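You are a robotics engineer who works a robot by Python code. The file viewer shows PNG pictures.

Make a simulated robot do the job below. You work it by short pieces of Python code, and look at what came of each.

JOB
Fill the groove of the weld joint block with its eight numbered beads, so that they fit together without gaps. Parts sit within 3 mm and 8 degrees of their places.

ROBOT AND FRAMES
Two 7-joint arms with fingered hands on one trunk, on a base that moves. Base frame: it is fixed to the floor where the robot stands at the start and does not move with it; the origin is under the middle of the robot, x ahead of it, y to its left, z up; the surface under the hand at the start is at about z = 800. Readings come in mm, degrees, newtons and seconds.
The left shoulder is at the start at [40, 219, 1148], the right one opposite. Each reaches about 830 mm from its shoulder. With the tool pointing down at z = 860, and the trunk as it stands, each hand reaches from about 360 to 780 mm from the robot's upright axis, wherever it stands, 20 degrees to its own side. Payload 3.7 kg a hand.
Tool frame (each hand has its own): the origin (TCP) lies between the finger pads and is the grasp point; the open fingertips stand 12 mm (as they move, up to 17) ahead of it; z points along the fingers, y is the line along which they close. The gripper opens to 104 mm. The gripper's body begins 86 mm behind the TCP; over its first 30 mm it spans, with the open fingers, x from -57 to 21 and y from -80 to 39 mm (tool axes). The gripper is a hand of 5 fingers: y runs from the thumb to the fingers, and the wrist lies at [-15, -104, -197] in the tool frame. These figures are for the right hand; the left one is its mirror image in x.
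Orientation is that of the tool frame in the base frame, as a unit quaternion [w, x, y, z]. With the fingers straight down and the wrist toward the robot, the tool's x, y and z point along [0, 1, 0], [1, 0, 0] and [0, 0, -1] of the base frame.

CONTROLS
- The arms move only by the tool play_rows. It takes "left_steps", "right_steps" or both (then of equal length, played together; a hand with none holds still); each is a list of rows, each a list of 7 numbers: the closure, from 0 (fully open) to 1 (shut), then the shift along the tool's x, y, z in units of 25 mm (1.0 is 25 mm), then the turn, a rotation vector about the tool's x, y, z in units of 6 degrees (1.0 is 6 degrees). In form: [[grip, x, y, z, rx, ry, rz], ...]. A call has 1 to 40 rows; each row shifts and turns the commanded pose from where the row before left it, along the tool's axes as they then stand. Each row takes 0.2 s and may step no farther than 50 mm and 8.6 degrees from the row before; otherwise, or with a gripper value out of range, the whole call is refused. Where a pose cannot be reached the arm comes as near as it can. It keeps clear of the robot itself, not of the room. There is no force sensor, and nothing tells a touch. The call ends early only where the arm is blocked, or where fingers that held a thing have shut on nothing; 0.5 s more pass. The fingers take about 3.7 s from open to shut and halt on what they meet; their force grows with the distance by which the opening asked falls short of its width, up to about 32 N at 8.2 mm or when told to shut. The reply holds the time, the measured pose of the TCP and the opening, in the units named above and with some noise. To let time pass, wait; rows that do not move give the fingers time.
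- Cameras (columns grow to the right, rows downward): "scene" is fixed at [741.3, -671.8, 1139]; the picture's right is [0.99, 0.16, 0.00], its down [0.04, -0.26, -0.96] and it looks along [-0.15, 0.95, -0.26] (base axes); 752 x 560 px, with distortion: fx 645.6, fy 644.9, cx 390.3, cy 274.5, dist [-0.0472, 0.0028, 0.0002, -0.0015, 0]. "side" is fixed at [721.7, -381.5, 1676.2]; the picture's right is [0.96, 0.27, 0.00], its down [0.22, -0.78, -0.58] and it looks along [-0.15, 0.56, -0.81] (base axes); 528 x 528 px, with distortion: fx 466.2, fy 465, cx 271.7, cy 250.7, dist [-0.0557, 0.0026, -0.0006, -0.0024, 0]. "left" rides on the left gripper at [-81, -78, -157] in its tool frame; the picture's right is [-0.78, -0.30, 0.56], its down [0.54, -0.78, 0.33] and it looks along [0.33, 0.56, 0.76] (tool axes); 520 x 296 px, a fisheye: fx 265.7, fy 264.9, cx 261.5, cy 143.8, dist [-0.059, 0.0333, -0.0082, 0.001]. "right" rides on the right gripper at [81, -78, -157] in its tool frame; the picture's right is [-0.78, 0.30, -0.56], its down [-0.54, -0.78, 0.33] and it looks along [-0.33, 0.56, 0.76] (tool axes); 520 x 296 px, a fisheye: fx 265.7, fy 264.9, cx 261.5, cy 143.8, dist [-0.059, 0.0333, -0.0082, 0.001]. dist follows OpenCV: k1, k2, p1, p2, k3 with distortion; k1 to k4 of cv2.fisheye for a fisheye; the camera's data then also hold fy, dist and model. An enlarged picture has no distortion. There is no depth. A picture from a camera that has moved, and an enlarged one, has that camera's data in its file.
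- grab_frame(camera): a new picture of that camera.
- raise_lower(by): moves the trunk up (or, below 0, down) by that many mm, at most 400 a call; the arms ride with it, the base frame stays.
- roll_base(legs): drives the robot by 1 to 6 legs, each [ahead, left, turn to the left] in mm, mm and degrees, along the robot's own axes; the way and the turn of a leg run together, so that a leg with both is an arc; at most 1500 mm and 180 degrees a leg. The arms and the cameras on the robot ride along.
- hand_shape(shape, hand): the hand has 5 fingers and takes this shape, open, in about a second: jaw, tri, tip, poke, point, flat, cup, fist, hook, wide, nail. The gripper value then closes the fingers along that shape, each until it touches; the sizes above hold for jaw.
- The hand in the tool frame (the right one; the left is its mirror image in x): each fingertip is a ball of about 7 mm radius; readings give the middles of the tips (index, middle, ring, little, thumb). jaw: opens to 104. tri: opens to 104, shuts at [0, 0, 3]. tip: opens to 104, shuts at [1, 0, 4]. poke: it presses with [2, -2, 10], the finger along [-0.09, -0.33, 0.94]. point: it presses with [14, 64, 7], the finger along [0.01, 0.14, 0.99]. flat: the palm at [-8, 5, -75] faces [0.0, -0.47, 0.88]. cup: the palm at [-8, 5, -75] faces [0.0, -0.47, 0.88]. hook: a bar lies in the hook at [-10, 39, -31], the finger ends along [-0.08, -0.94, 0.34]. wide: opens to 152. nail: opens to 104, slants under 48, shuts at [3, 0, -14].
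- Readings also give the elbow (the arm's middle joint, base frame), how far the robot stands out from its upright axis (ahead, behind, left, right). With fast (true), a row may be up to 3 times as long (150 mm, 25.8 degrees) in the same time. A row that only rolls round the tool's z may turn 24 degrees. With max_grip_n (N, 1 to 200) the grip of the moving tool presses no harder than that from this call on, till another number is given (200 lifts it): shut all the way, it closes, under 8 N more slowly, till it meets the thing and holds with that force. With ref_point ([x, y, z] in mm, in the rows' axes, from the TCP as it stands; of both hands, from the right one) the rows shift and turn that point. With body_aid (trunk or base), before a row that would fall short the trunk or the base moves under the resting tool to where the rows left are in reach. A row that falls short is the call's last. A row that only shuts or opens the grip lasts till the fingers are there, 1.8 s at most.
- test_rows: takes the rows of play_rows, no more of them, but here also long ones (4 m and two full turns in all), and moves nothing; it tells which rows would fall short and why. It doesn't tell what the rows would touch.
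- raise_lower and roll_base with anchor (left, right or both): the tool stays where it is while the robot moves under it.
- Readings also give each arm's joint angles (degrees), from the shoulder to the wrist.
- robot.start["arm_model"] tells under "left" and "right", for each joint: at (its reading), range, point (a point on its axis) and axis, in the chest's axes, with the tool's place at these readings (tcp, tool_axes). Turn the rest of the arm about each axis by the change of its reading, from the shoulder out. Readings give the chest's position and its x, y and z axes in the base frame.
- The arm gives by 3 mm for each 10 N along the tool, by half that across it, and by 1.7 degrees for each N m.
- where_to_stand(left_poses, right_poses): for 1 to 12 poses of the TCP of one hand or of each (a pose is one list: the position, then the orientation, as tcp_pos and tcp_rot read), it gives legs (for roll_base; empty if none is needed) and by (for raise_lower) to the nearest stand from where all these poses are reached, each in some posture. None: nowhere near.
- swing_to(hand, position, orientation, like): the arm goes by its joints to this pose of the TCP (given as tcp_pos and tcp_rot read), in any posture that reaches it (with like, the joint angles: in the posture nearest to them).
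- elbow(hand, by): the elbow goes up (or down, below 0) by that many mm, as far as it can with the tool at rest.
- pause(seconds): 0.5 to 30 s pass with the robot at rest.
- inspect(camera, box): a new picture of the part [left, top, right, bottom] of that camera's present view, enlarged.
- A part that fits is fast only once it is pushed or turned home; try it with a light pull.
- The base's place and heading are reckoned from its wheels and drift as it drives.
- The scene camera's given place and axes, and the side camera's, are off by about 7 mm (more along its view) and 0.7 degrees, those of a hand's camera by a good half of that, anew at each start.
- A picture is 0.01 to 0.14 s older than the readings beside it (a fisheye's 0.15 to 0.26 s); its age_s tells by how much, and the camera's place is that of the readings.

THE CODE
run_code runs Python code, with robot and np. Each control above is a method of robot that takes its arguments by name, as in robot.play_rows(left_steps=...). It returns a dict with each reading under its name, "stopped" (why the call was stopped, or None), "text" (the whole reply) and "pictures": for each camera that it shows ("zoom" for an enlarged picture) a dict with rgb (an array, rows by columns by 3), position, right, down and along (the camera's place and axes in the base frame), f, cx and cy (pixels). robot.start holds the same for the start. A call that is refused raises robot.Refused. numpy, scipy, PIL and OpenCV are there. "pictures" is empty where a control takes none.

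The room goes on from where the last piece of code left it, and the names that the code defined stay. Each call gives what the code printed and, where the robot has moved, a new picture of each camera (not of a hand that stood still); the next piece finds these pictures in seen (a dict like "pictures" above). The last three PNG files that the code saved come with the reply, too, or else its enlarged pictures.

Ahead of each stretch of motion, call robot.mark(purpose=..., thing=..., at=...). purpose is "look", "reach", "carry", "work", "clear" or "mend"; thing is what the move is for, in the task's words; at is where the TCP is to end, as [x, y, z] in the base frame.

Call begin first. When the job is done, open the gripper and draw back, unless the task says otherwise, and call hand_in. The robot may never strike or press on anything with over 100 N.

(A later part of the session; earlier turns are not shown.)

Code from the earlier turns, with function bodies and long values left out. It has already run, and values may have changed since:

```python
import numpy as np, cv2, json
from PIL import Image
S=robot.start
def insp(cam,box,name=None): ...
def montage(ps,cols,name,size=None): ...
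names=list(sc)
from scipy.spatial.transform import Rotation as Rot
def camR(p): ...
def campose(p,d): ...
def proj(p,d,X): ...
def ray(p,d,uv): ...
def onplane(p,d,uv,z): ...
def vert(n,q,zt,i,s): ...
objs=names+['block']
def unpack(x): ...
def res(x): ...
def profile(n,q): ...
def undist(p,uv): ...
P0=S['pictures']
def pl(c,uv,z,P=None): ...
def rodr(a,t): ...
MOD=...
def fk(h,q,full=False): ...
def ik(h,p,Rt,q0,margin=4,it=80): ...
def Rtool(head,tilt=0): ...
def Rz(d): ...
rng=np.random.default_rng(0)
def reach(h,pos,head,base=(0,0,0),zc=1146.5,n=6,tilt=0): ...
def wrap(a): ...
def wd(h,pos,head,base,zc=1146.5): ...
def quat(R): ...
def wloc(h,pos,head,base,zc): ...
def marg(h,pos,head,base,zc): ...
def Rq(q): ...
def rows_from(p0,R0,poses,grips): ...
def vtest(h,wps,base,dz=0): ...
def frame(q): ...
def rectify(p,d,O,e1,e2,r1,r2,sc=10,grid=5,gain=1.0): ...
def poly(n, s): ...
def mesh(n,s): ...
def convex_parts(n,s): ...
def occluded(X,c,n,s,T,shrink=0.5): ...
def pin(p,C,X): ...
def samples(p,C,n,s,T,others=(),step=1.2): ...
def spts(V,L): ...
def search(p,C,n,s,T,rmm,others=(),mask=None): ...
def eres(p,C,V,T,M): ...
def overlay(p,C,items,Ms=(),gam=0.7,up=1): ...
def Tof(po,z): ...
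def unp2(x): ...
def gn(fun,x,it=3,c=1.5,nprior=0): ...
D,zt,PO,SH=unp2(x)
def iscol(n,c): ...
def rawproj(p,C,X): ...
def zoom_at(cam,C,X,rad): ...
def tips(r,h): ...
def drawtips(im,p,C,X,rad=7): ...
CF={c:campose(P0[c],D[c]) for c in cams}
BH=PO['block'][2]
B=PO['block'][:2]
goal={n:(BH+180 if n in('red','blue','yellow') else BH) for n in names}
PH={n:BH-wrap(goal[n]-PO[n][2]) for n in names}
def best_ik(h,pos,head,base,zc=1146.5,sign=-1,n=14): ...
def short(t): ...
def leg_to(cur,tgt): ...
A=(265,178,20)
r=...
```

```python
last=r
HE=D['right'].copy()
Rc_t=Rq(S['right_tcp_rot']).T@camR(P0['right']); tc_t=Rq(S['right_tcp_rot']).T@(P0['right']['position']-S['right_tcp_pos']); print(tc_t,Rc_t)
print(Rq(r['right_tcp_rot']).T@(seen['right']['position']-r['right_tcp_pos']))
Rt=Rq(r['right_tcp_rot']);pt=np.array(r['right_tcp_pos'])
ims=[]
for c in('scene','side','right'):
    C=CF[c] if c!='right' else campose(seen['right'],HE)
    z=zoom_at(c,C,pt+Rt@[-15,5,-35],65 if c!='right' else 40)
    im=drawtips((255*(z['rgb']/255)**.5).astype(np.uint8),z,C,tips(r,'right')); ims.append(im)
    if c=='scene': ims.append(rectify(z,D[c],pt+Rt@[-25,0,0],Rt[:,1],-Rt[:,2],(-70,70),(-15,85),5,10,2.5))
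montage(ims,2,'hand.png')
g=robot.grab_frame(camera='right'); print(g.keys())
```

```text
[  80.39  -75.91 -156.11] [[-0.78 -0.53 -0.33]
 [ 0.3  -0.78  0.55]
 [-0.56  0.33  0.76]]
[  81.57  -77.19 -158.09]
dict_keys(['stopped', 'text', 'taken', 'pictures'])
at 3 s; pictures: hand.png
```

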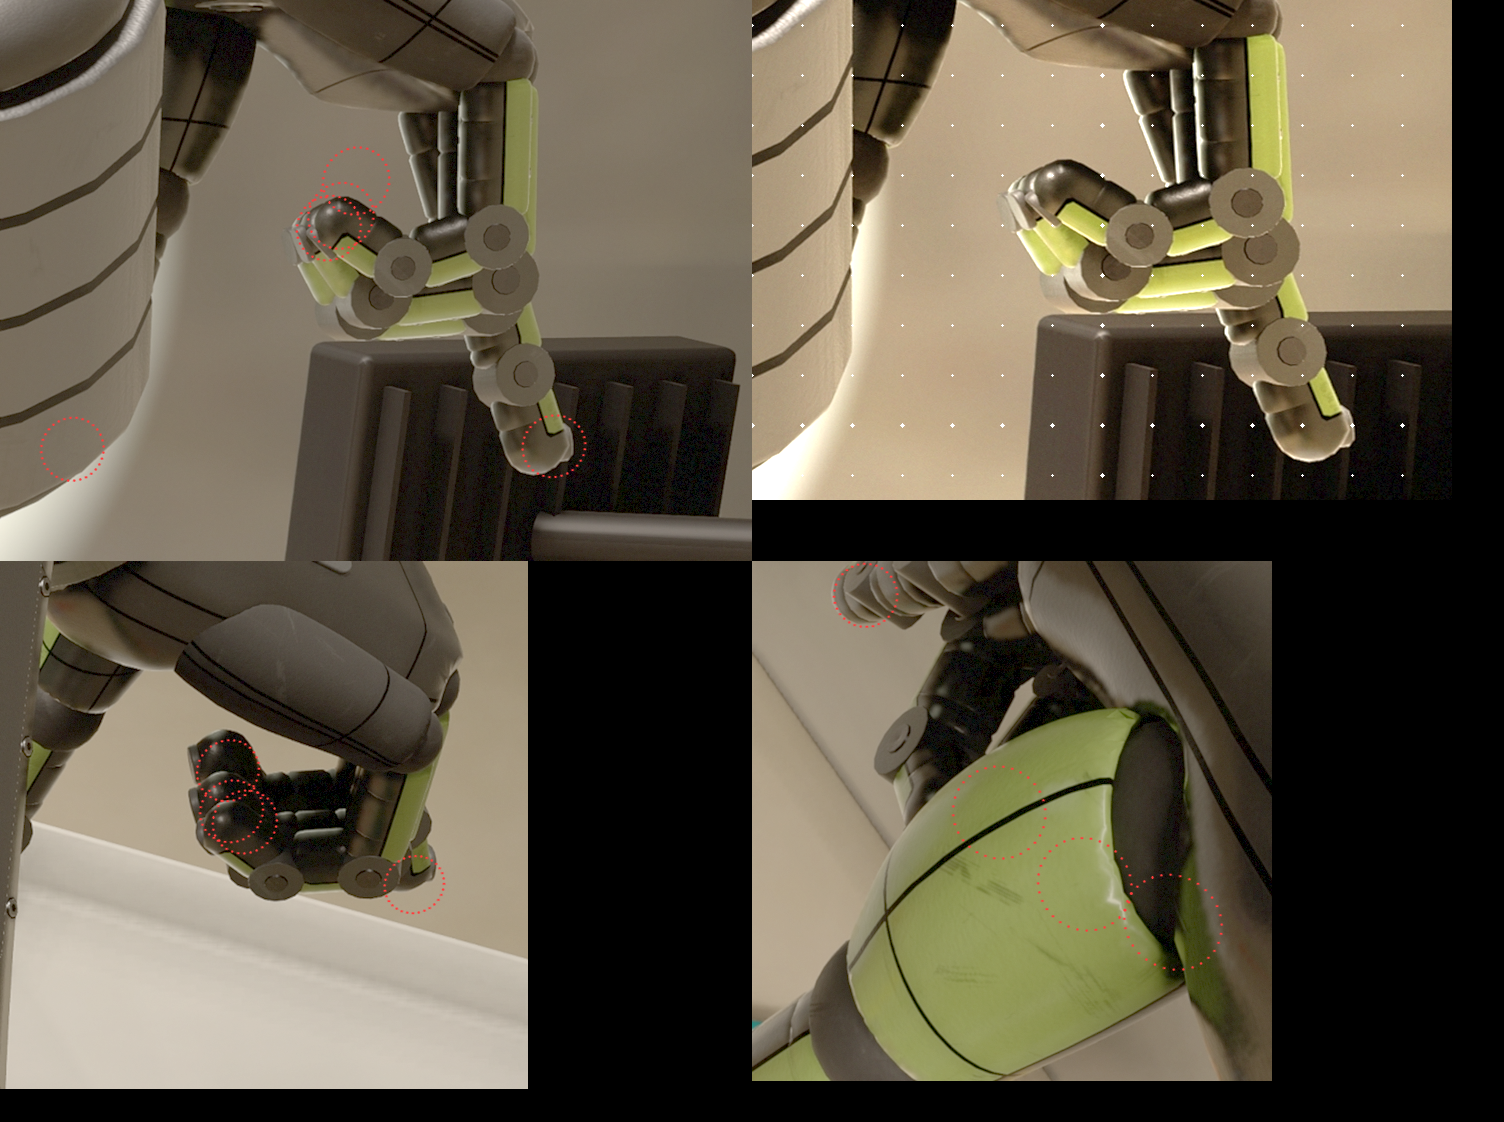

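```python
def dense(wps,blend):
    W=[np.array(w,float) for w in wps]; out=[W[0]]
    for i in range(1,len(W)):
        if i<len(W)-1:
            b=blend[i-1] if np.ndim(blend) else blend
            la=np.linalg.norm((W[i]-W[i-1])[:3]);lb=np.linalg.norm((W[i+1]-W[i])[:3])
            fa=min(b/max(la,1e-6),0.5 if i>1 else 0.7); fb=min(b/max(lb,1e-6),0.5 if i<len(W)-2 else 0.7)
            a=W[i]+(W[i-1]-W[i])*fa; c=W[i]+(W[i+1]-W[i])*fb; s=out[-1]
            out+=[s+(a-s)*t for t in np.linspace(0,1,40)[1:]]
            out+=[(1-t)**2*a+2*t*(1-t)*W[i]+t*t*c for t in np.linspace(0,1,30)[1:]]
        else:
            s=out[-1]; out+=[s+(W[i]-s)*t for t in np.linspace(0,1,40)[1:]]
    return np.array(out)
def timed(wps,v=40,w=8.3,blend=30,nmin=1,e0=1.5,e1=1.5):
    P=dense(wps,blend); d=np.diff(P,axis=0)
    c=np.r_[0,np.cumsum(np.maximum(np.linalg.norm(d[:,:3],axis=1)/v,np.linalg.norm(d[:,3:],axis=1)/w)+1e-9)]
    N=max(nmin,int(np.ceil(c[-1])))
    while True:
        t=np.arange(N)+0.5; sp=np.minimum(1,np.minimum(t/max(e0,1e-6),(N-t)/max(e1,1e-6)))
        if sp.sum()>=c[-1]-1e-6: break
        N+=1
    s=np.cumsum(sp)/sp.sum()*c[-1]
    return np.stack([np.interp(s,c,P[:,k]) for k in range(P.shape[1])],1)
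def R6(w): return Rtool(w[3],0)@rodr(np.array([1.,0,0]),np.radians(w[5]))@rodr(np.array([0,1.,0]),np.radians(w[4]))
def to6(p,R,near):
    y=R[:,1]; hd=np.degrees(np.arctan2(y[1],y[0])); hd=near+wrap(hd-near); pit=np.degrees(np.arcsin(-y[2]))
    M=(Rtool(hd,0)@rodr(np.array([1.,0,0]),np.radians(pit))).T@R
    return np.array([*p,hd,np.degrees(np.arctan2(M[0,2],M[2,2])),pit])
def meas6(r,near): return to6(r['right_tcp_pos'],Rq(r['right_tcp_rot']),near)
CMD=meas6(last,20); GRIP=0.0; LOG=[]
def mkrows(P,g,start=None):
    s=CMD if start is None else start
    return rows_from(s[:3],R6(s),[(w[:3],R6(w)) for w in P],g)
def play(P,g=None,**kw):
    global CMD,GRIP,last
    g=GRIP if g is None else g
    r=robot.play_rows(right_steps=mkrows(P,g),**kw); last=r
    GRIP=float(np.ravel(g)[-1]); CMD=np.array(P[-1],float); m=meas6(r,CMD[3])
    LOG.append((CMD.copy(),m))
    print('t',r['clock'],'rows',len(P),'stop',r['stopped'],'meas',m,'err',m-CMD,'w',r['right_width'],'\n   q',r['right_joint angles'],'elbow',r['right_elbow'],'tips',r['right_fingertips'][0],r['right_fingertips'][4])
    extra=[l for l in r['text'].split('\n') if not l.startswith(('left_','right_','clock','trunk t','robot x','stands','chest'))]
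    if extra: print('   ',extra)
    if r['stopped']: CMD=m; raise RuntimeError(r['stopped'])
    return r
def go(wps,g=None,v=40,w=8.3,blend=30,nmin=1,e0=1.5,e1=1.5,**kw):
    return play(timed([CMD]+list(wps),v,w,blend,nmin,e0,e1),g,**kw)
def test(wps):
    P=[];p=CMD
    for w in wps:
        w=np.array(w,float);m=max(1,int(np.ceil(abs(w[3]-p[3])/30)))
        P+=[p+(w-p)*k/m for k in range(1,m+1)];p=w
    return len(P),short(robot.test_rows(right_steps=mkrows(P,GRIP))['text'])
x,y=PO['red'][:2];h=PH['red']
print(test([(x,y,870,h,-14,0),(x,y,812,h,-14,0),(x,y,900,h,-14,0),(*B,905,BH,-14,0),(*B,825,BH,-14,0),(*B,905,BH,-14,0),(*PO['blue'][:2],880,PH['blue'],-14,0),(*PO['blue'][:2],812,PH['blue'],-14,0),(*PO['blue'][:2],880,PH['blue'],-14,0),(*B,905,BH,-14,0)]))
```

```text
(20, 'ok')
at 3 s; pictures: scene, side
```

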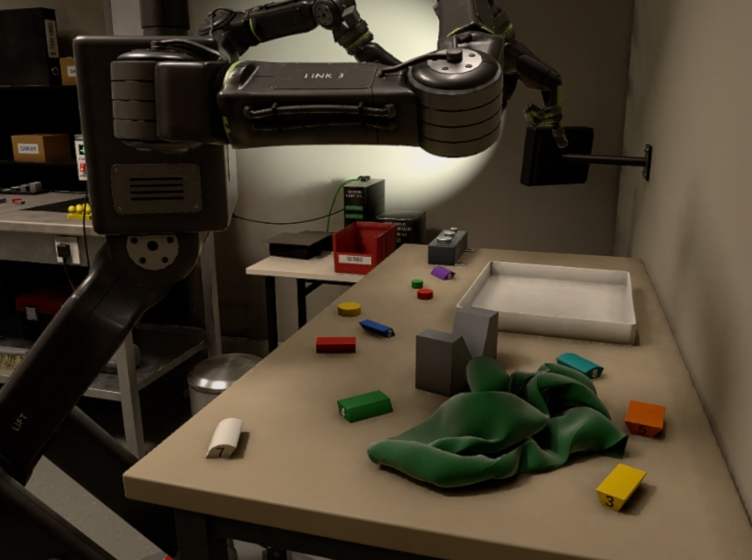

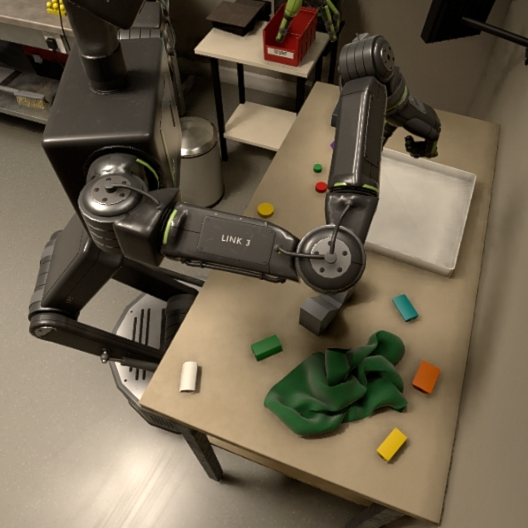

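```python
WD={n:Tof(PO[n],zt) for n in objs}
def mul(A,Bb): return A[0]@Bb[0],A[0]@Bb[1]+A[1]
def inv(A): return A[0].T,-A[0].T@A[1]
def dT(d): return Rot.from_rotvec(np.radians(d[3:6])).as_matrix(),np.array(d[:3],float)
def logT(T): return np.r_[T[1],np.degrees(Rot.from_matrix(T[0]).as_rotvec())]
HE0=(Rc_t,np.array([81.,-78,-157])); THE=mul((Rc_t,tc_t),dT(HE))
TWO=(np.eye(3),np.array([-4.,3,0]))
def Ttcp(r=None):
    r=r or last; return Rq(r['right_tcp_rot']),np.array(r['right_tcp_pos'])
def T6(w): return R6(w),np.array(w[:3],float)
def CofT(T): return T[1],T[0]
def cen(n,T=None):
    T=T or WD[n]; P=poly(n,SH[n]); return T[0]@np.r_[0,(P.max(0)+P.min(0))/2]+T[1]
def shots(req,Tc):
    V=[]
    for c,n in req:
        z=zoom_at(c,CofT(Tc) if c=='right' else CF[c],cen(n),(75 if n=='block' else 36))
        if z is not None: V.append((c,n,z))
    return V
def coarse(p,C,n,T,others,rmm):
    V=mesh(n,SH[n])[0]; uv=pin(p,C,V@T[0].T+T[1]); h,w=p['rgb'].shape[:2]; sc=p['f']/((T[1]-C[0])@C[1][:,2])
    m=np.zeros((h,w),np.float32); cv2.fillConvexPoly(m,cv2.convexHull(np.round(uv).astype(np.int32)),1)
    mk=iscol(n,p['rgb'].astype(np.float32)).astype(np.float32)
    if n=='white': mk=cv2.GaussianBlur(p['rgb'][...,2].astype(np.float32),(0,0),1); mk=np.clip((mk-np.median(mk))/30,0,1)
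    R=int(rmm*sc); cc=cv2.matchTemplate(np.pad(mk,R),m,cv2.TM_CCORR); ok=np.argwhere(cc>=cc.max()*0.998); return ok.mean(0)[::-1]-R,cc.max()/max(1,m.sum())
def fit(V,Tc,free=None,sc_cam=(8,8,8,1,1,1),radii=(2,1.2,0.7,0.5),co=8,show='fit.png',size=None):
    free=free or {}; fn=list(free); T0={n:WD[n] for n in objs}; x=np.zeros(6+6*len(fn))
    pri=np.concatenate([sc_cam]+[free[n] for n in fn]).astype(float)
    def st(x):
        T=dict(T0)
        for i,n in enumerate(fn): T[n]=mul(T0[n],dT(x[6+6*i:12+6*i]))
        Cs=dict(CF); Cs['right']=CofT(mul(Tc,dT(x[:6]))); return T,Cs
    Vs={n:mesh(n,SH[n])[0] for n in objs}
    def oth(n,T): return [(m,SH[m],T[m]) for m in objs if m!=n and np.linalg.norm(T[m][1]-T[n][1])<260]
    for it,rmm in enumerate(([None] if co else [])+list(radii)):
        T,Cs=st(x); MM=[]
        for c,n,p in V:
            if rmm is None:
                L,uv,nr=samples(p,Cs[c],n,SH[n],T[n],oth(n,T)); sc=p['f']/((T[n][1]-Cs[c][0])@Cs[c][1][:,2])
                if n=='block': MM.append((L[:0],uv[:0],nr[:0],sc)); continue
                d,fr=coarse(p,Cs[c],n,T[n],(),co); k=slice(None,None,10) if fr>0.6 else slice(0,0)
                MM.append((L[k],(uv+d)[k],nr[k],sc*2))
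            else: MM.append(search(p,Cs[c],n,SH[n],T[n],rmm,oth(n,T)))
        def f(x):
            T,Cs=st(x); return np.concatenate([eres(p,Cs[c],Vs[n],T[n],M)/0.5 for (c,n,p),M in zip(V,MM)]+[x/pri])
        x,cov=gn(f,x,2,(rmm or 4)*0.7,len(x))
    T,Cs=st(x)
    print('fit',[(c,n,len(M[0]),round(float(np.median(np.abs(eres(p,Cs[c],Vs[n],T[n],M)))),2) if len(M[0]) else None) for (c,n,p),M in zip(V,MM)])
    print('  d',x,'\n  sd',np.sqrt(np.diag(cov)))
    if show:
        ims=[overlay(p,Cs[c],[(n,SH[n],T[n])]+[o for o in oth(n,T) if np.linalg.norm(o[2][1]-T[n][1])<120],[M]) for (c,n,p),M in zip(V,MM)]
        ims=[i[:,95:656] if i.shape[1]>600 else i for i in ims]
        montage(ims,min(len(ims),4 if len(ims)>6 or len(ims)==4 else 3),show,size or ((400,400) if len(ims)>3 else (480,480)))
    return mul(Tc,dT(x[:6])),T
def campred(): return mul(mul(TWO,Ttcp()),THE)
V=shots([('right',n) for n in('purple','orange','teal','block')],campred())
Tc,T=fit(V,campred())
CAL=[(0,Ttcp(S),mul((camR(P0['right']),P0['right']['position']),dT(HE)),None,(camR(P0['right']),P0['right']['position']))]
def addcal(k,Tc,V):
    p=[v[2] for v in V if v[0]=='right'][0]; CAL.append((k,Ttcp(),Tc,T6(CMD),(camR(p),np.array(p['position']))))
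    Tw=mul(Tc,inv(THE)); print('tcp W',to6(Tw[1],Tw[0],CMD[3]),'minus reading',to6(Tw[1],Tw[0],CMD[3])-meas6(last,CMD[3]),'minus cmd',to6(Tw[1],Tw[0],CMD[3])-CMD)
addcal(1,Tc,V)
```

```text
fit [('right', 'purple', 65, 0.05), ('right', 'orange', 177, 0.08), ('right', 'teal', 41, 0.29)]
  d [-2.66 -2.7   2.27  0.24 -0.06 -0.45] 
  sd [1.   1.62 0.87 0.2  0.14 0.09]
tcp W [ 780.05  293.59 1089.89   20.04   -0.29    0.03] minus reading [-1.95  6.99 -2.11  0.5  -0.13 -0.  ] minus cmd [-1.95  6.99 -2.11  0.5  -0.13 -0.  ]
at 3 s; pictures: fit.png
```

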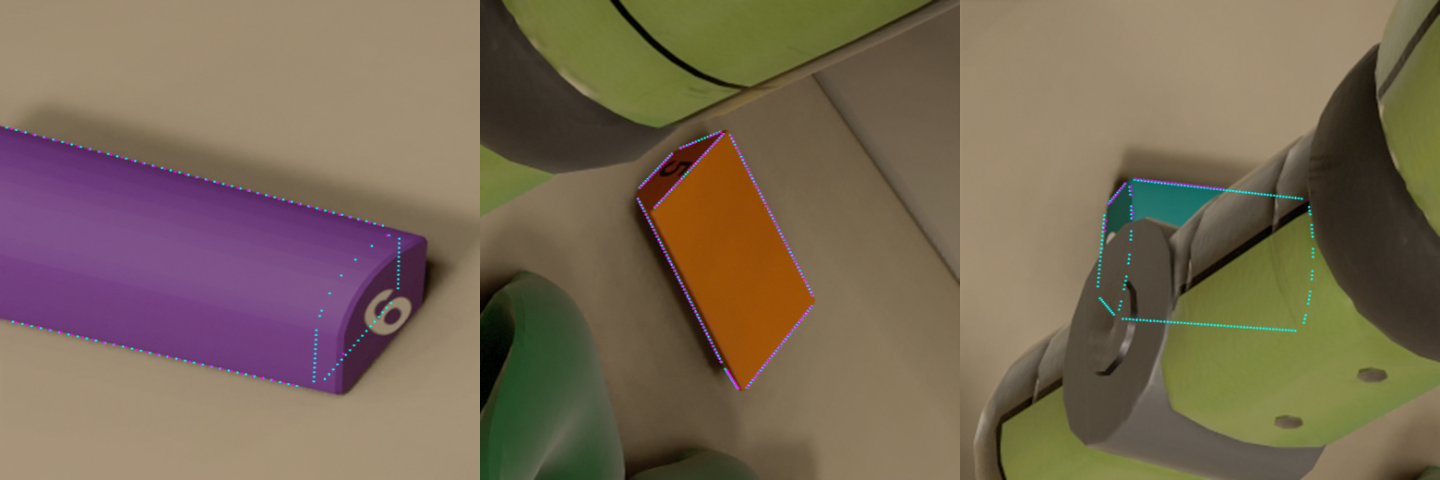

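```python
CAL.pop()
x,y=PO['red'][:2];h=PH['red']
robot.mark(purpose='reach',thing='bead 1',at=[float(x+2),float(y),813.])
go([(x+40,y+15,935,h+25,-14,0),(x+2,y,860,h,-14,0)],g=0.26,blend=50)
V=shots([('right',n) for n in objs],campred())
Tc,T=fit(V,campred())
addcal(1,Tc,V)
```

```text
t 9.0 rows 25 stop None meas [ 524.9   158.    861.2  -168.62  -14.13   -0.14] err [-2.01 -2.38  1.2  -0.25 -0.13 -0.14] w 76.4 
   q [101.4, 40.8, -123.1, 125.8, -53.4, 57.7, 65.0] elbow [677.3, -116.5, 1186.0] tips [0.1, 44.1, 3.2] [-0.6, -47.2, 2.6]
    ["right joints allow a turn about the tool's z of: [70.0, -110.0]"]
fit [('right', 'red', 189, 0.09), ('right', 'blue', 124, 0.06), ('right', 'green', 85, 0.05)]
  d [ 1.35  6.88 -1.31  0.71 -0.03 -0.38] 
  sd [0.39 0.28 0.19 0.06 0.11 0.05]
tcp W [ 523.81  164.83  861.96 -167.84  -14.12   -0.37] minus reading [-1.09  6.83  0.76  0.77  0.02 -0.23] minus cmd [-3.1   4.45  1.96  0.53 -0.12 -0.37]
at 9 s; pictures: scene, right, side, fit.png
```

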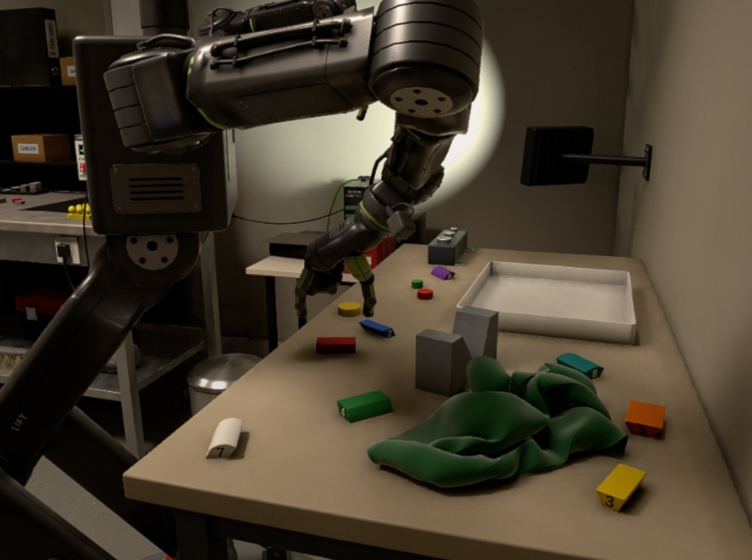

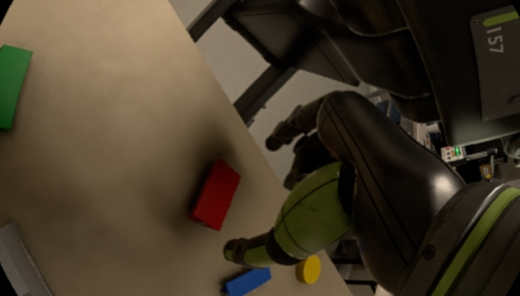

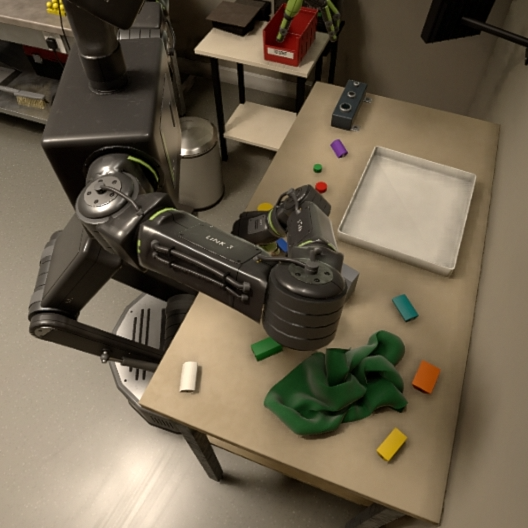

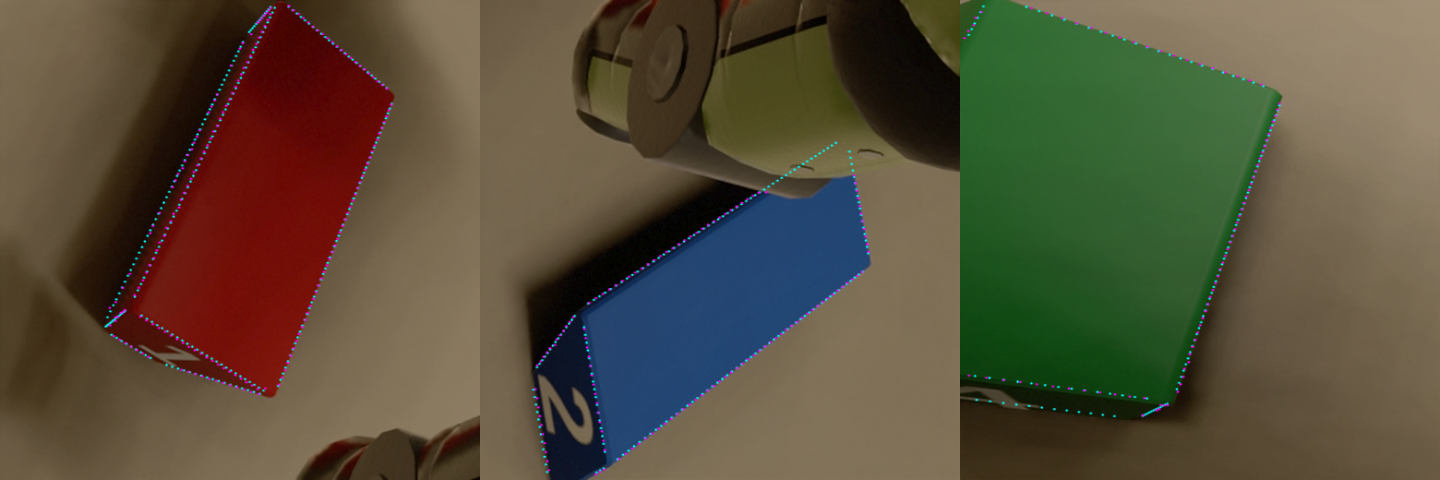

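```python
def tipview(Tc,camlist=('scene','right'),rad=16,name='tips.png',ft=None):
    Tw=mul(Tc,inv(THE)); X=np.array(last['right_fingertips'] if ft is None else ft)@Tw[0].T+Tw[1]; ims=[];out={}
    for c in camlist:
        C=CofT(Tc) if c=='right' else CF[c]
        for k in (0,4):
            z=zoom_at(c,C,X[k],rad); out[c,k]=(z,C)
            im=drawtips((255*(z['rgb']/255)**.5).astype(np.uint8),z,C,X[[k]]); uv=pin(z,C,X[k])[0]; sc=z['f']/((X[k]-C[0])@C[1][:,2])
            M=np.array([[12/sc,0,200-uv[0]*12/sc],[0,12/sc,200-uv[1]*12/sc]]); ims.append(cv2.warpAffine(im,M,(400,400),flags=cv2.INTER_CUBIC))
    montage(ims,4,name); return out
o=tipview(Tc)
Tw=mul(Tc,inv(THE))
z=zoom_at('scene',CF['scene'],Tw[1]+[0,0,10],75); Image.fromarray((255*(z['rgb']/255)**.5).astype(np.uint8)).save('h.png')
print(last['text'])
```

```text
clock: 9.0
left_tcp_pos: [535.2, 584.9, 1119.1]
left_tcp_rot: [0.0, 0.576, 0.818, -0.001]
left_width: 103.5
left_shape: jaw
left_fingertips: [[-6.2, 58.0, 2.4], [10.7, 59.1, 3.4], [28.0, 60.6, 0.2], [43.4, 56.6, -19.1], [0.1, -58.7, 2.5]]
left_joint angles: [-5.0, 113.7, 31.5, 126.8, 96.8, -69.4, 50.0]
left_elbow: [164.8, 678.4, 1281.7]
right_tcp_pos: [524.9, 158.0, 861.2]
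right_tcp_rot: [-0.077, 0.768, -0.629, -0.096]
right_width: 76.4
right_shape: tip
right_fingertips: [[0.1, 44.1, 3.2], [-9.1, -4.3, -46.9], [-24.4, -7.3, -55.3], [-35.6, -7.8, -61.4], [-0.6, -47.2, 2.6]]
right_joint angles: [101.4, 40.8, -123.1, 125.8, -53.4, 57.7, 65.0]
right_elbow: [677.3, -116.5, 1186.0]
right joints allow a turn about the tool's z of: [70.0, -110.0]
trunk travel left (down, up): [-385.0, 87.0]
robot x, y, heading: [267.3, 174.9, 19.7]
stands out: [465.0, 354.0, 584.0, 488.0]
chest position: [268.9, 180.1, 1146.8]
chest axes: [[0.9421, 0.3354, -0.001], [-0.3354, 0.9421, -0.0007], [0.0007, 0.001, 1.0]]
at 9 s; pictures: tips.png, h.png
```

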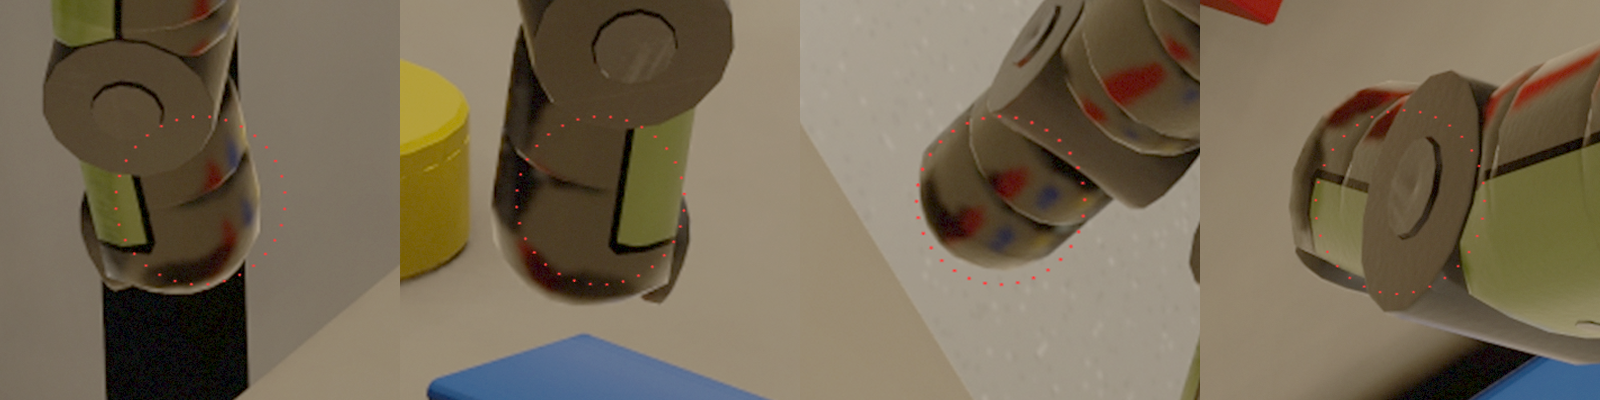

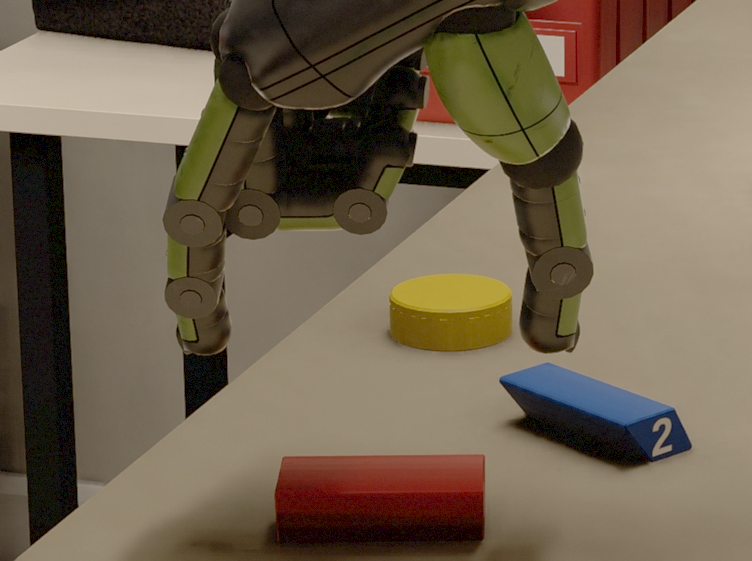

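```python
def tri(rays):
    A=sum(np.eye(3)-np.outer(v,v) for c,v in rays); b=sum((np.eye(3)-np.outer(v,v))@c for c,v in rays); X=np.linalg.solve(A,b)
    return X,[float(np.linalg.norm(np.cross(X-c,v))) for c,v in rays]
def tiptri(o,Tc,picks):
    Tw=mul(Tc,inv(THE)); ft=np.array(last['right_fingertips']); X=ft@Tw[0].T+Tw[1]
    for k in(0,4):
        rays=[]
        for (c,kk),px in picks.items():
            if kk!=k: continue
            z,C=o[c,k]; sc=z['f']/((X[k]-C[0])@C[1][:,2]); uv=pin(z,C,X[k])[0]+(np.array(px)-200)/12*sc
            v=C[1]@np.array([(uv[0]-z['cx'])/z['f'],(uv[1]-z['cy'])/z['f'],1]); rays.append((C[0],v/np.linalg.norm(v)))
        P,e=tri(rays); print(k,'W',P,'tool',(P-Tw[1])@Tw[0],'offset',(P-X[k])@Tw[0],np.round(e,2))
tiptri(o,Tc,{('scene',0):(182,215),('scene',4):(185,213),('right',0):(198,192),('right',4):(183,184)})
print(THE[1],logT(mul(inv(HE0),THE)))
for c in CAL: print(logT(mul(inv(HE0),mul(inv(c[1]),c[4]))))
```

```text
0 W [478.77 156.49 857.69] tool [-0.18 45.76  4.76] offset [-0.28  1.66  1.56] [0.1 0.1]
4 W [569.09 174.2  858.57] tool [  1.12 -46.25   2.91] offset [1.72 0.95 0.31] [0.33 0.33]
[  78.96  -77.76 -155.38] [ 0.75  1.44  2.05  0.2  -0.1   0.2 ]
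[ 0.6  -1.    2.05  0.    0.    0.  ]
[ 0.41  0.45  0.43  0.12  0.14 -0.09]
at 9 s; pictures: none, as the robot has not moved
```

```python
G=np.array([0.5,0,4.2])
def centroid(n):
    P=poly(n,SH[n]);Pn=np.roll(P,-1,0);c=P[:,0]*Pn[:,1]-Pn[:,0]*P[:,1]; return ((P+Pn)*c[:,None]).sum(0)/(3*c.sum())
print({n:centroid(n) for n in names})
def graspW(n,hd,tilt,hz,du=0):
    g=WD[n][0]@np.array([0,centroid(n)[0]+du,hz])+WD[n][1]; R=Rtool(hd,tilt); return R,g-R@G
def sync(Tc):
    # world pose of the tool now, and the map from commanded to world poses
    global TW,TWO,OFF
    TW=mul(Tc,inv(THE)); OFF=to6(TW[1],TW[0],CMD[3])-CMD; return TW
YAW=0.6
def cmd_for(T,near):
    w=to6(T[1],T[0],near)-OFF; d=T[1]-TW[1]; w[:3]+=Rz(-YAW)@d-d; return w
def campred():
    w=CMD+OFF; d=w[:3]-TW[1]; w[:3]+=Rz(YAW)@d-d; return mul(T6(w),THE)
up=lambda w,dz: np.array(w)+[0,0,dz,0,0,0]
sync(Tc)
TG=graspW('red',PH['red'],-14,10); w=cmd_for(TG,PH['red']); print(w)
go([up(w,22),w],v=18,blend=10)
V=shots([('right',n) for n in ('red','blue','green')],campred())
Tc,T=fit(V,campred(),co=4,show=None); addcal(1,Tc,V); sync(Tc)
def gripin(n): 
    T=mul(inv(WD[n]),TW); print('pinch point in',n,T[0]@G+T[1],'centroid',centroid(n),'y axis',T[0][:,1])
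gripin('red')
def look(cams_=('scene','right'),rad=50,name='look.png',X=None,gam=.6):
    ims=[]
    for c in cams_:
        z=zoom_at(c,CofT(mul(TW,THE)) if c=='right' else CF[c],TW[1] if X is None else X,rad)
        if z is not None: ims.append((255*(z['rgb']/255)**gam).astype(np.uint8)[:520])
    Image.fromarray(np.hstack(ims)).save(name)
look()
```

```text
{'red': array([1.79, 9.54]), 'blue': array([5.17, 7.55]), 'yellow': array([0.72, 7.9 ]), 'green': array([3.19, 7.18]), 'orange': array([-0.65,  7.94]), 'purple': array([-5.25,  7.25]), 'white': array([-4.93,  7.56]), 'teal': array([-0.32,  7.87])}
[ 527.73  157.16  812.86 -168.9   -13.88    0.37]
t 10.2 rows 4 stop None meas [ 527.1   155.2   813.7  -168.9   -14.19    0.24] err [-0.63 -1.96  0.84 -0.   -0.3  -0.13] w 76.4 
   q [95.4, 39.4, -126.3, 122.3, -58.9, 53.6, 63.1] elbow [682.9, -107.9, 1162.7] tips [0.1, 44.1, 3.2] [-0.6, -47.2, 2.6]
    ["right joints allow a turn about the tool's z of: [70.0, -120.0]"]
fit [('right', 'red', 180, 0.11), ('right', 'blue', 126, 0.09), ('right', 'green', 121, 0.08)]
  d [-1.04  0.88 -1.67  0.01  0.15 -0.08] 
  sd [0.26 0.21 0.11 0.06 0.09 0.06]
tcp W [ 526.48  161.33  815.38 -168.34  -14.16   -0.06] minus reading [-0.62  6.13  1.68  0.56  0.03 -0.29] minus cmd [-1.25  4.16  2.53  0.56 -0.27 -0.43]
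pinch point in red [ 1.72  1.15 10.57] centroid [1.79 9.54] y axis [-1. -0.  0.]
at 10 s; pictures: scene, right, side, look.png
```

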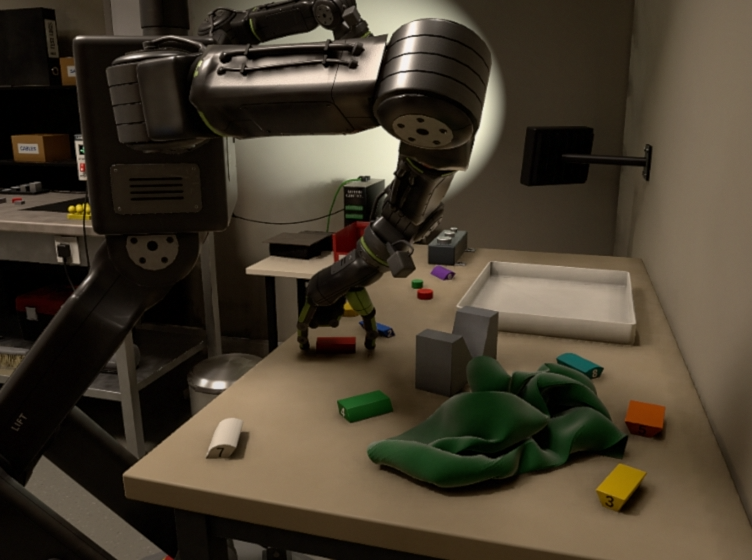

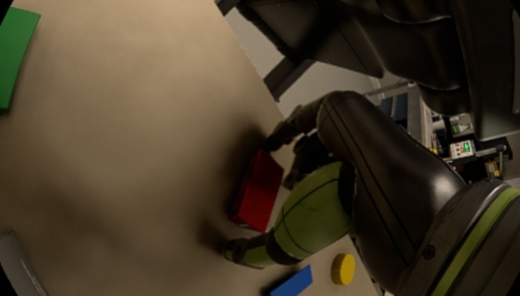

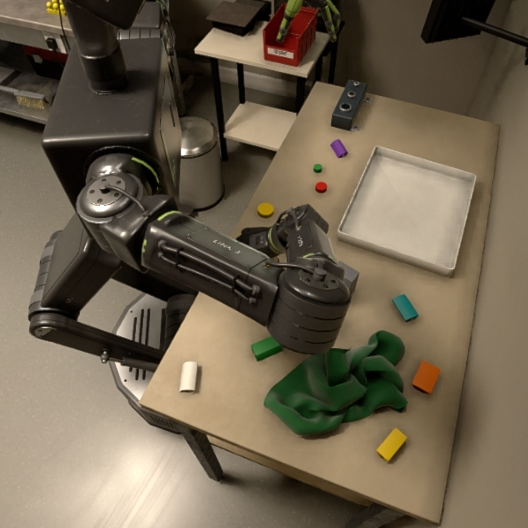

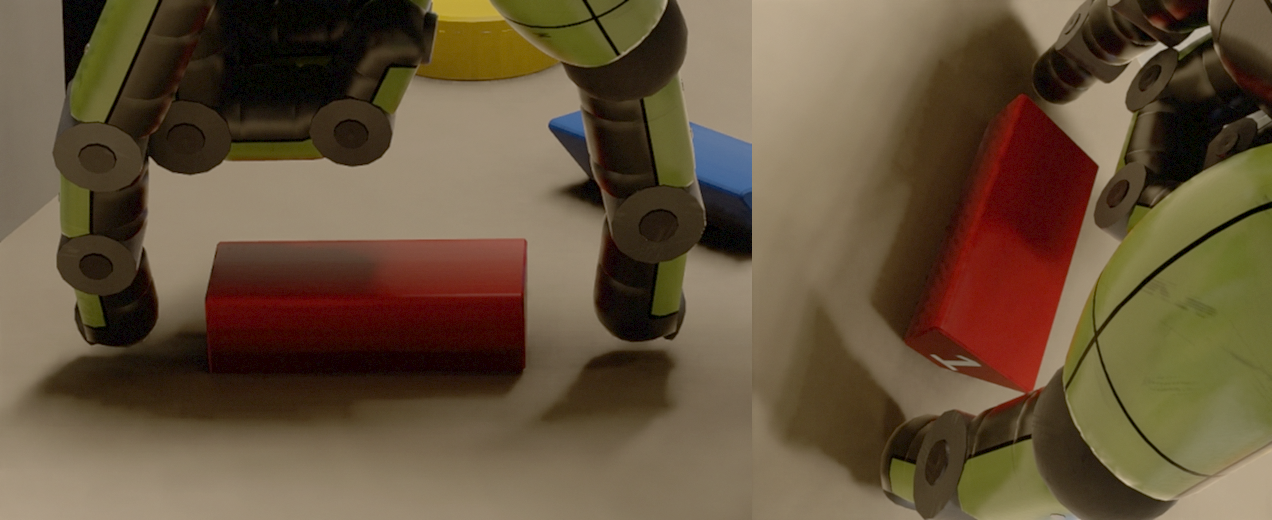

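```python
play([CMD],1.0,max_grip_n=8)
FREE=(3,2,2,8,3,3)
V=shots([('right',n) for n in ('red','blue','green')]+[('scene','red')],campred())
Tc,T=fit(V,campred(),{'red':FREE},sc_cam=(2,2,2,.5,.5,.5),co=4); sync(Tc)
WD['red']=T['red']; gripin('red'); print(OFF)
look()
```

```text
t 11.9 rows 1 stop None meas [ 527.1   155.    814.   -168.9   -14.19    0.24] err [-0.63 -2.16  1.14 -0.   -0.3  -0.13] w 50.4 
   q [95.4, 39.4, -126.3, 122.4, -58.9, 53.7, 63.1] elbow [682.9, -107.9, 1162.7] tips [-0.4, 31.9, 4.7] [-0.3, -34.1, 2.7]
    ["right joints allow a turn about the tool's z of: [70.0, -120.0]"]
fit [('right', 'red', 155, 0.1), ('right', 'blue', 123, 0.07), ('right', 'green', 123, 0.05), ('scene', 'red', 109, 0.1)]
  d [-1.32 -0.59  0.08 -0.05  0.03 -0.03  1.65 -0.42  0.35 -2.23 -0.14  0.49] 
  sd [0.28 0.36 0.14 0.09 0.1  0.08 0.1  0.23 0.12 0.23 0.25 0.25]
pinch point in red [0.08 0.23 9.41] centroid [1.79 9.54] y axis [-1.    0.01  0.  ]
[-1.07  3.2   1.71  0.55 -0.33 -0.4 ]
at 12 s; pictures: scene, right, side, fit.png, look.png
```

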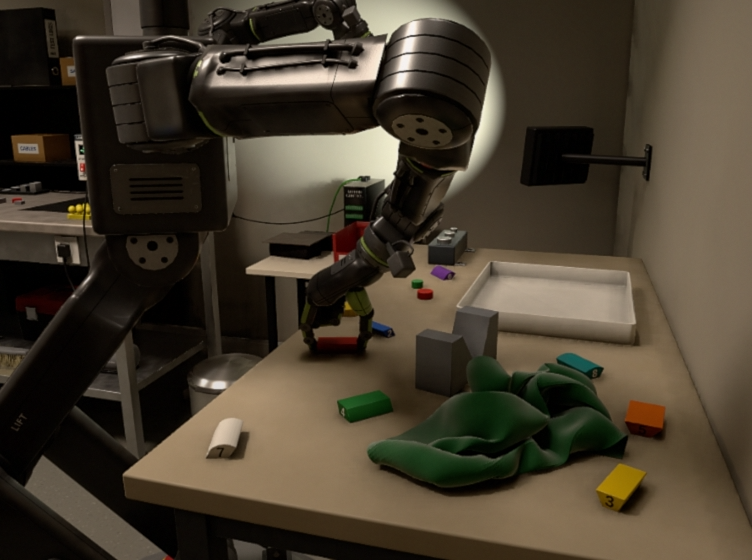

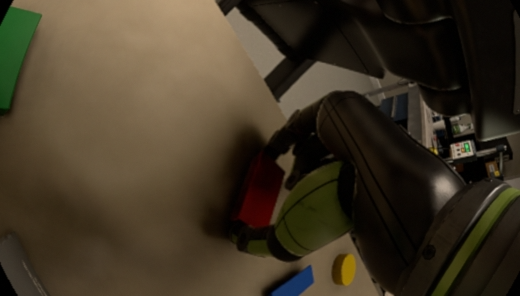

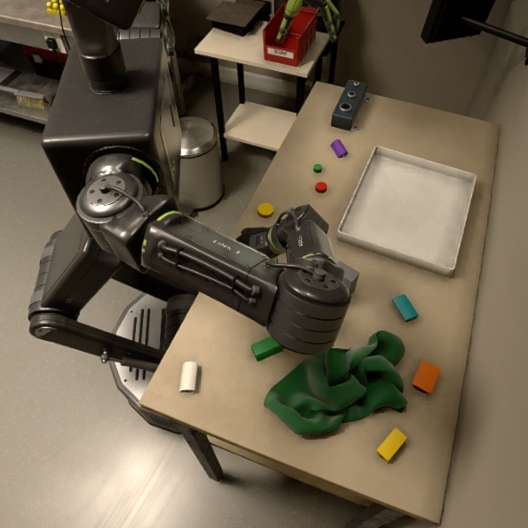

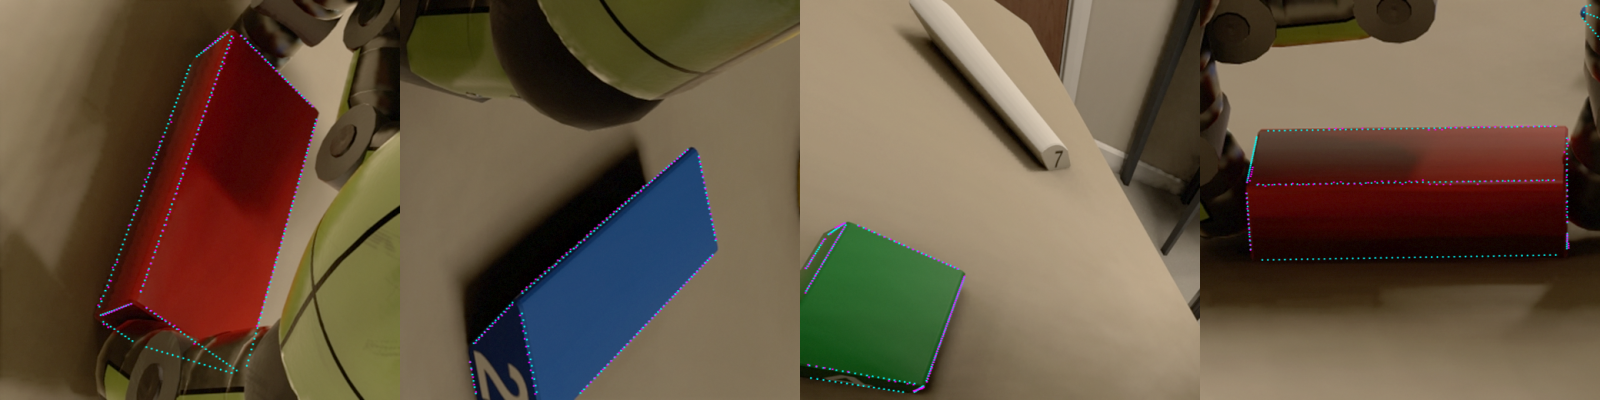

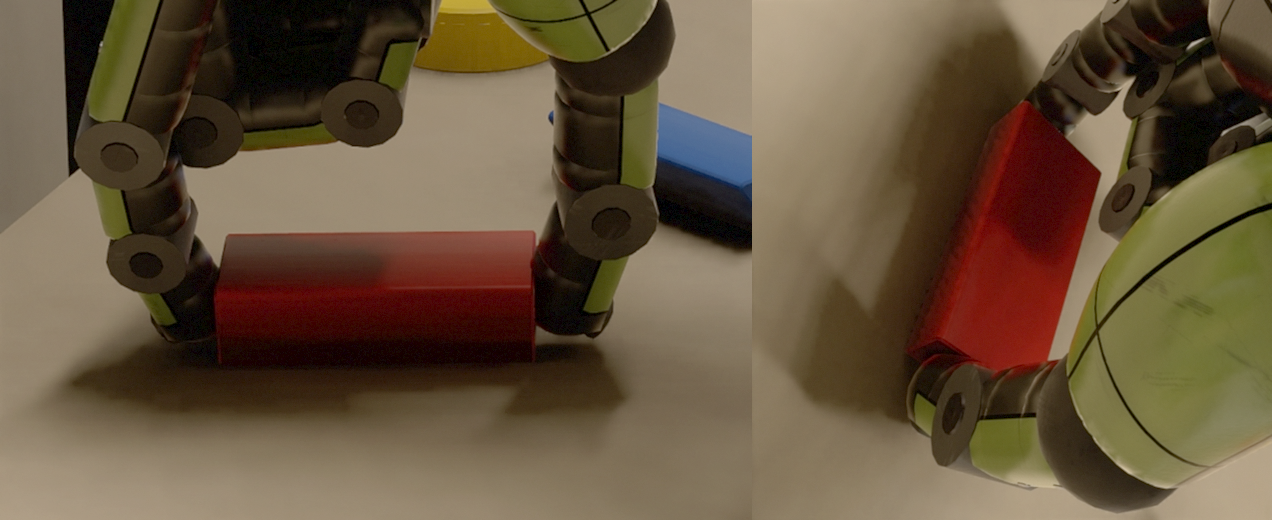

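```python
FLIP={n:(180 if n in('red','blue','yellow') else 0) for n in names}
def slotT(n,u,z,a=0,roll=0): return mul(WD['block'],(rodr(np.array([1.,0,0]),np.radians(roll))@Rz(FLIP[n]),np.array([a,u,z])))
def inblock(n):
    T=mul(inv(WD['block']),WD[n]); return logT((T[0]@Rz(FLIP[n]),T[1]))
def hold(n):
    global HELD; HELD=mul(inv(TW),WD[n])
def place_cmd(n,u,z,near,a=0,roll=0): return cmd_for(mul(slotT(n,u,z,a,roll),inv(HELD)),near)
def pred(n): WD[n]=mul(mul(campred(),inv(THE)),HELD)
hold('red')
w=place_cmd('red',4,62,BH); wf=place_cmd('red',10.9,12.5,BH); print(w,wf)
robot.mark(purpose='carry',thing='bead 1',at=[float(v) for v in wf[:3]])
go([up(CMD,70),up(w,30),w],blend=[45,25])
pred('red')
V=shots([('right',n) for n in objs]+[(c,'red') for c in('scene','side')],campred())
Tc,T=fit(V,campred(),{'red':(4,4,4,8,3,3)},sc_cam=(4,4,4,.7,.7,.7),co=6,radii=(3,2,1.2,.7,.5)); addcal(1,Tc,V); sync(Tc)
WD['red']=T['red']; gripin('red'); print(logT(mul(inv(HELD),mul(inv(TW),WD['red']))),inblock('red'))
```

```text
[703.64 113.84 874.5  -23.38 -16.11   0.22] [706.33 120.2  825.   -23.38 -16.11   0.22]
t 16.7 rows 21 stop None meas [702.7  112.4  876.3  -23.51 -16.4    0.58] err [-0.94 -1.44  1.8  -0.13 -0.29  0.36] w 50.4 
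   q [107.4, 29.4, -125.8, 122.8, -108.3, 95.2, -49.5] elbow [682.8, -54.9, 1222.8] tips [-0.4, 31.9, 4.7] [-0.3, -34.1, 2.7]
    ["right joints allow a turn about the tool's z of: [260.0, -90.0]"]
fit [('right', 'red', 122, 0.06), ('right', 'yellow', 0, None), ('right', 'green', 110, 0.08), ('right', 'orange', 180, 0.09), ('right', 'teal', 154, 0.14), ('right', 'block', 518, 0.13), ('scene', 'red', 178, 0.06), ('side', 'red', 51, 0.04)]
  d [ 1.49 -0.45  1.3  -0.57 -0.43 -0.26  1.47  1.61 -0.54  0.95 -0.64 -0.78] 
  sd [0.1  0.11 0.09 0.02 0.02 0.01 0.08 0.09 0.05 0.19 0.14 0.19]
tcp W [701.94 117.7  875.53 -23.02 -16.42   0.56] minus reading [-0.76  5.3  -0.77  0.49 -0.02 -0.02] minus cmd [-1.7   3.86  1.03  0.36 -0.31  0.34]
pinch point in red [-0.7   0.27  9.29] centroid [1.79 9.54] y axis [-1. -0.  0.]
[ 0.76  0.12  0.12  0.97  0.1  -0.59] [-1.47  2.39 61.46 -0.95  0.64 -0.78]
at 17 s; pictures: scene, right, side, fit.png
```

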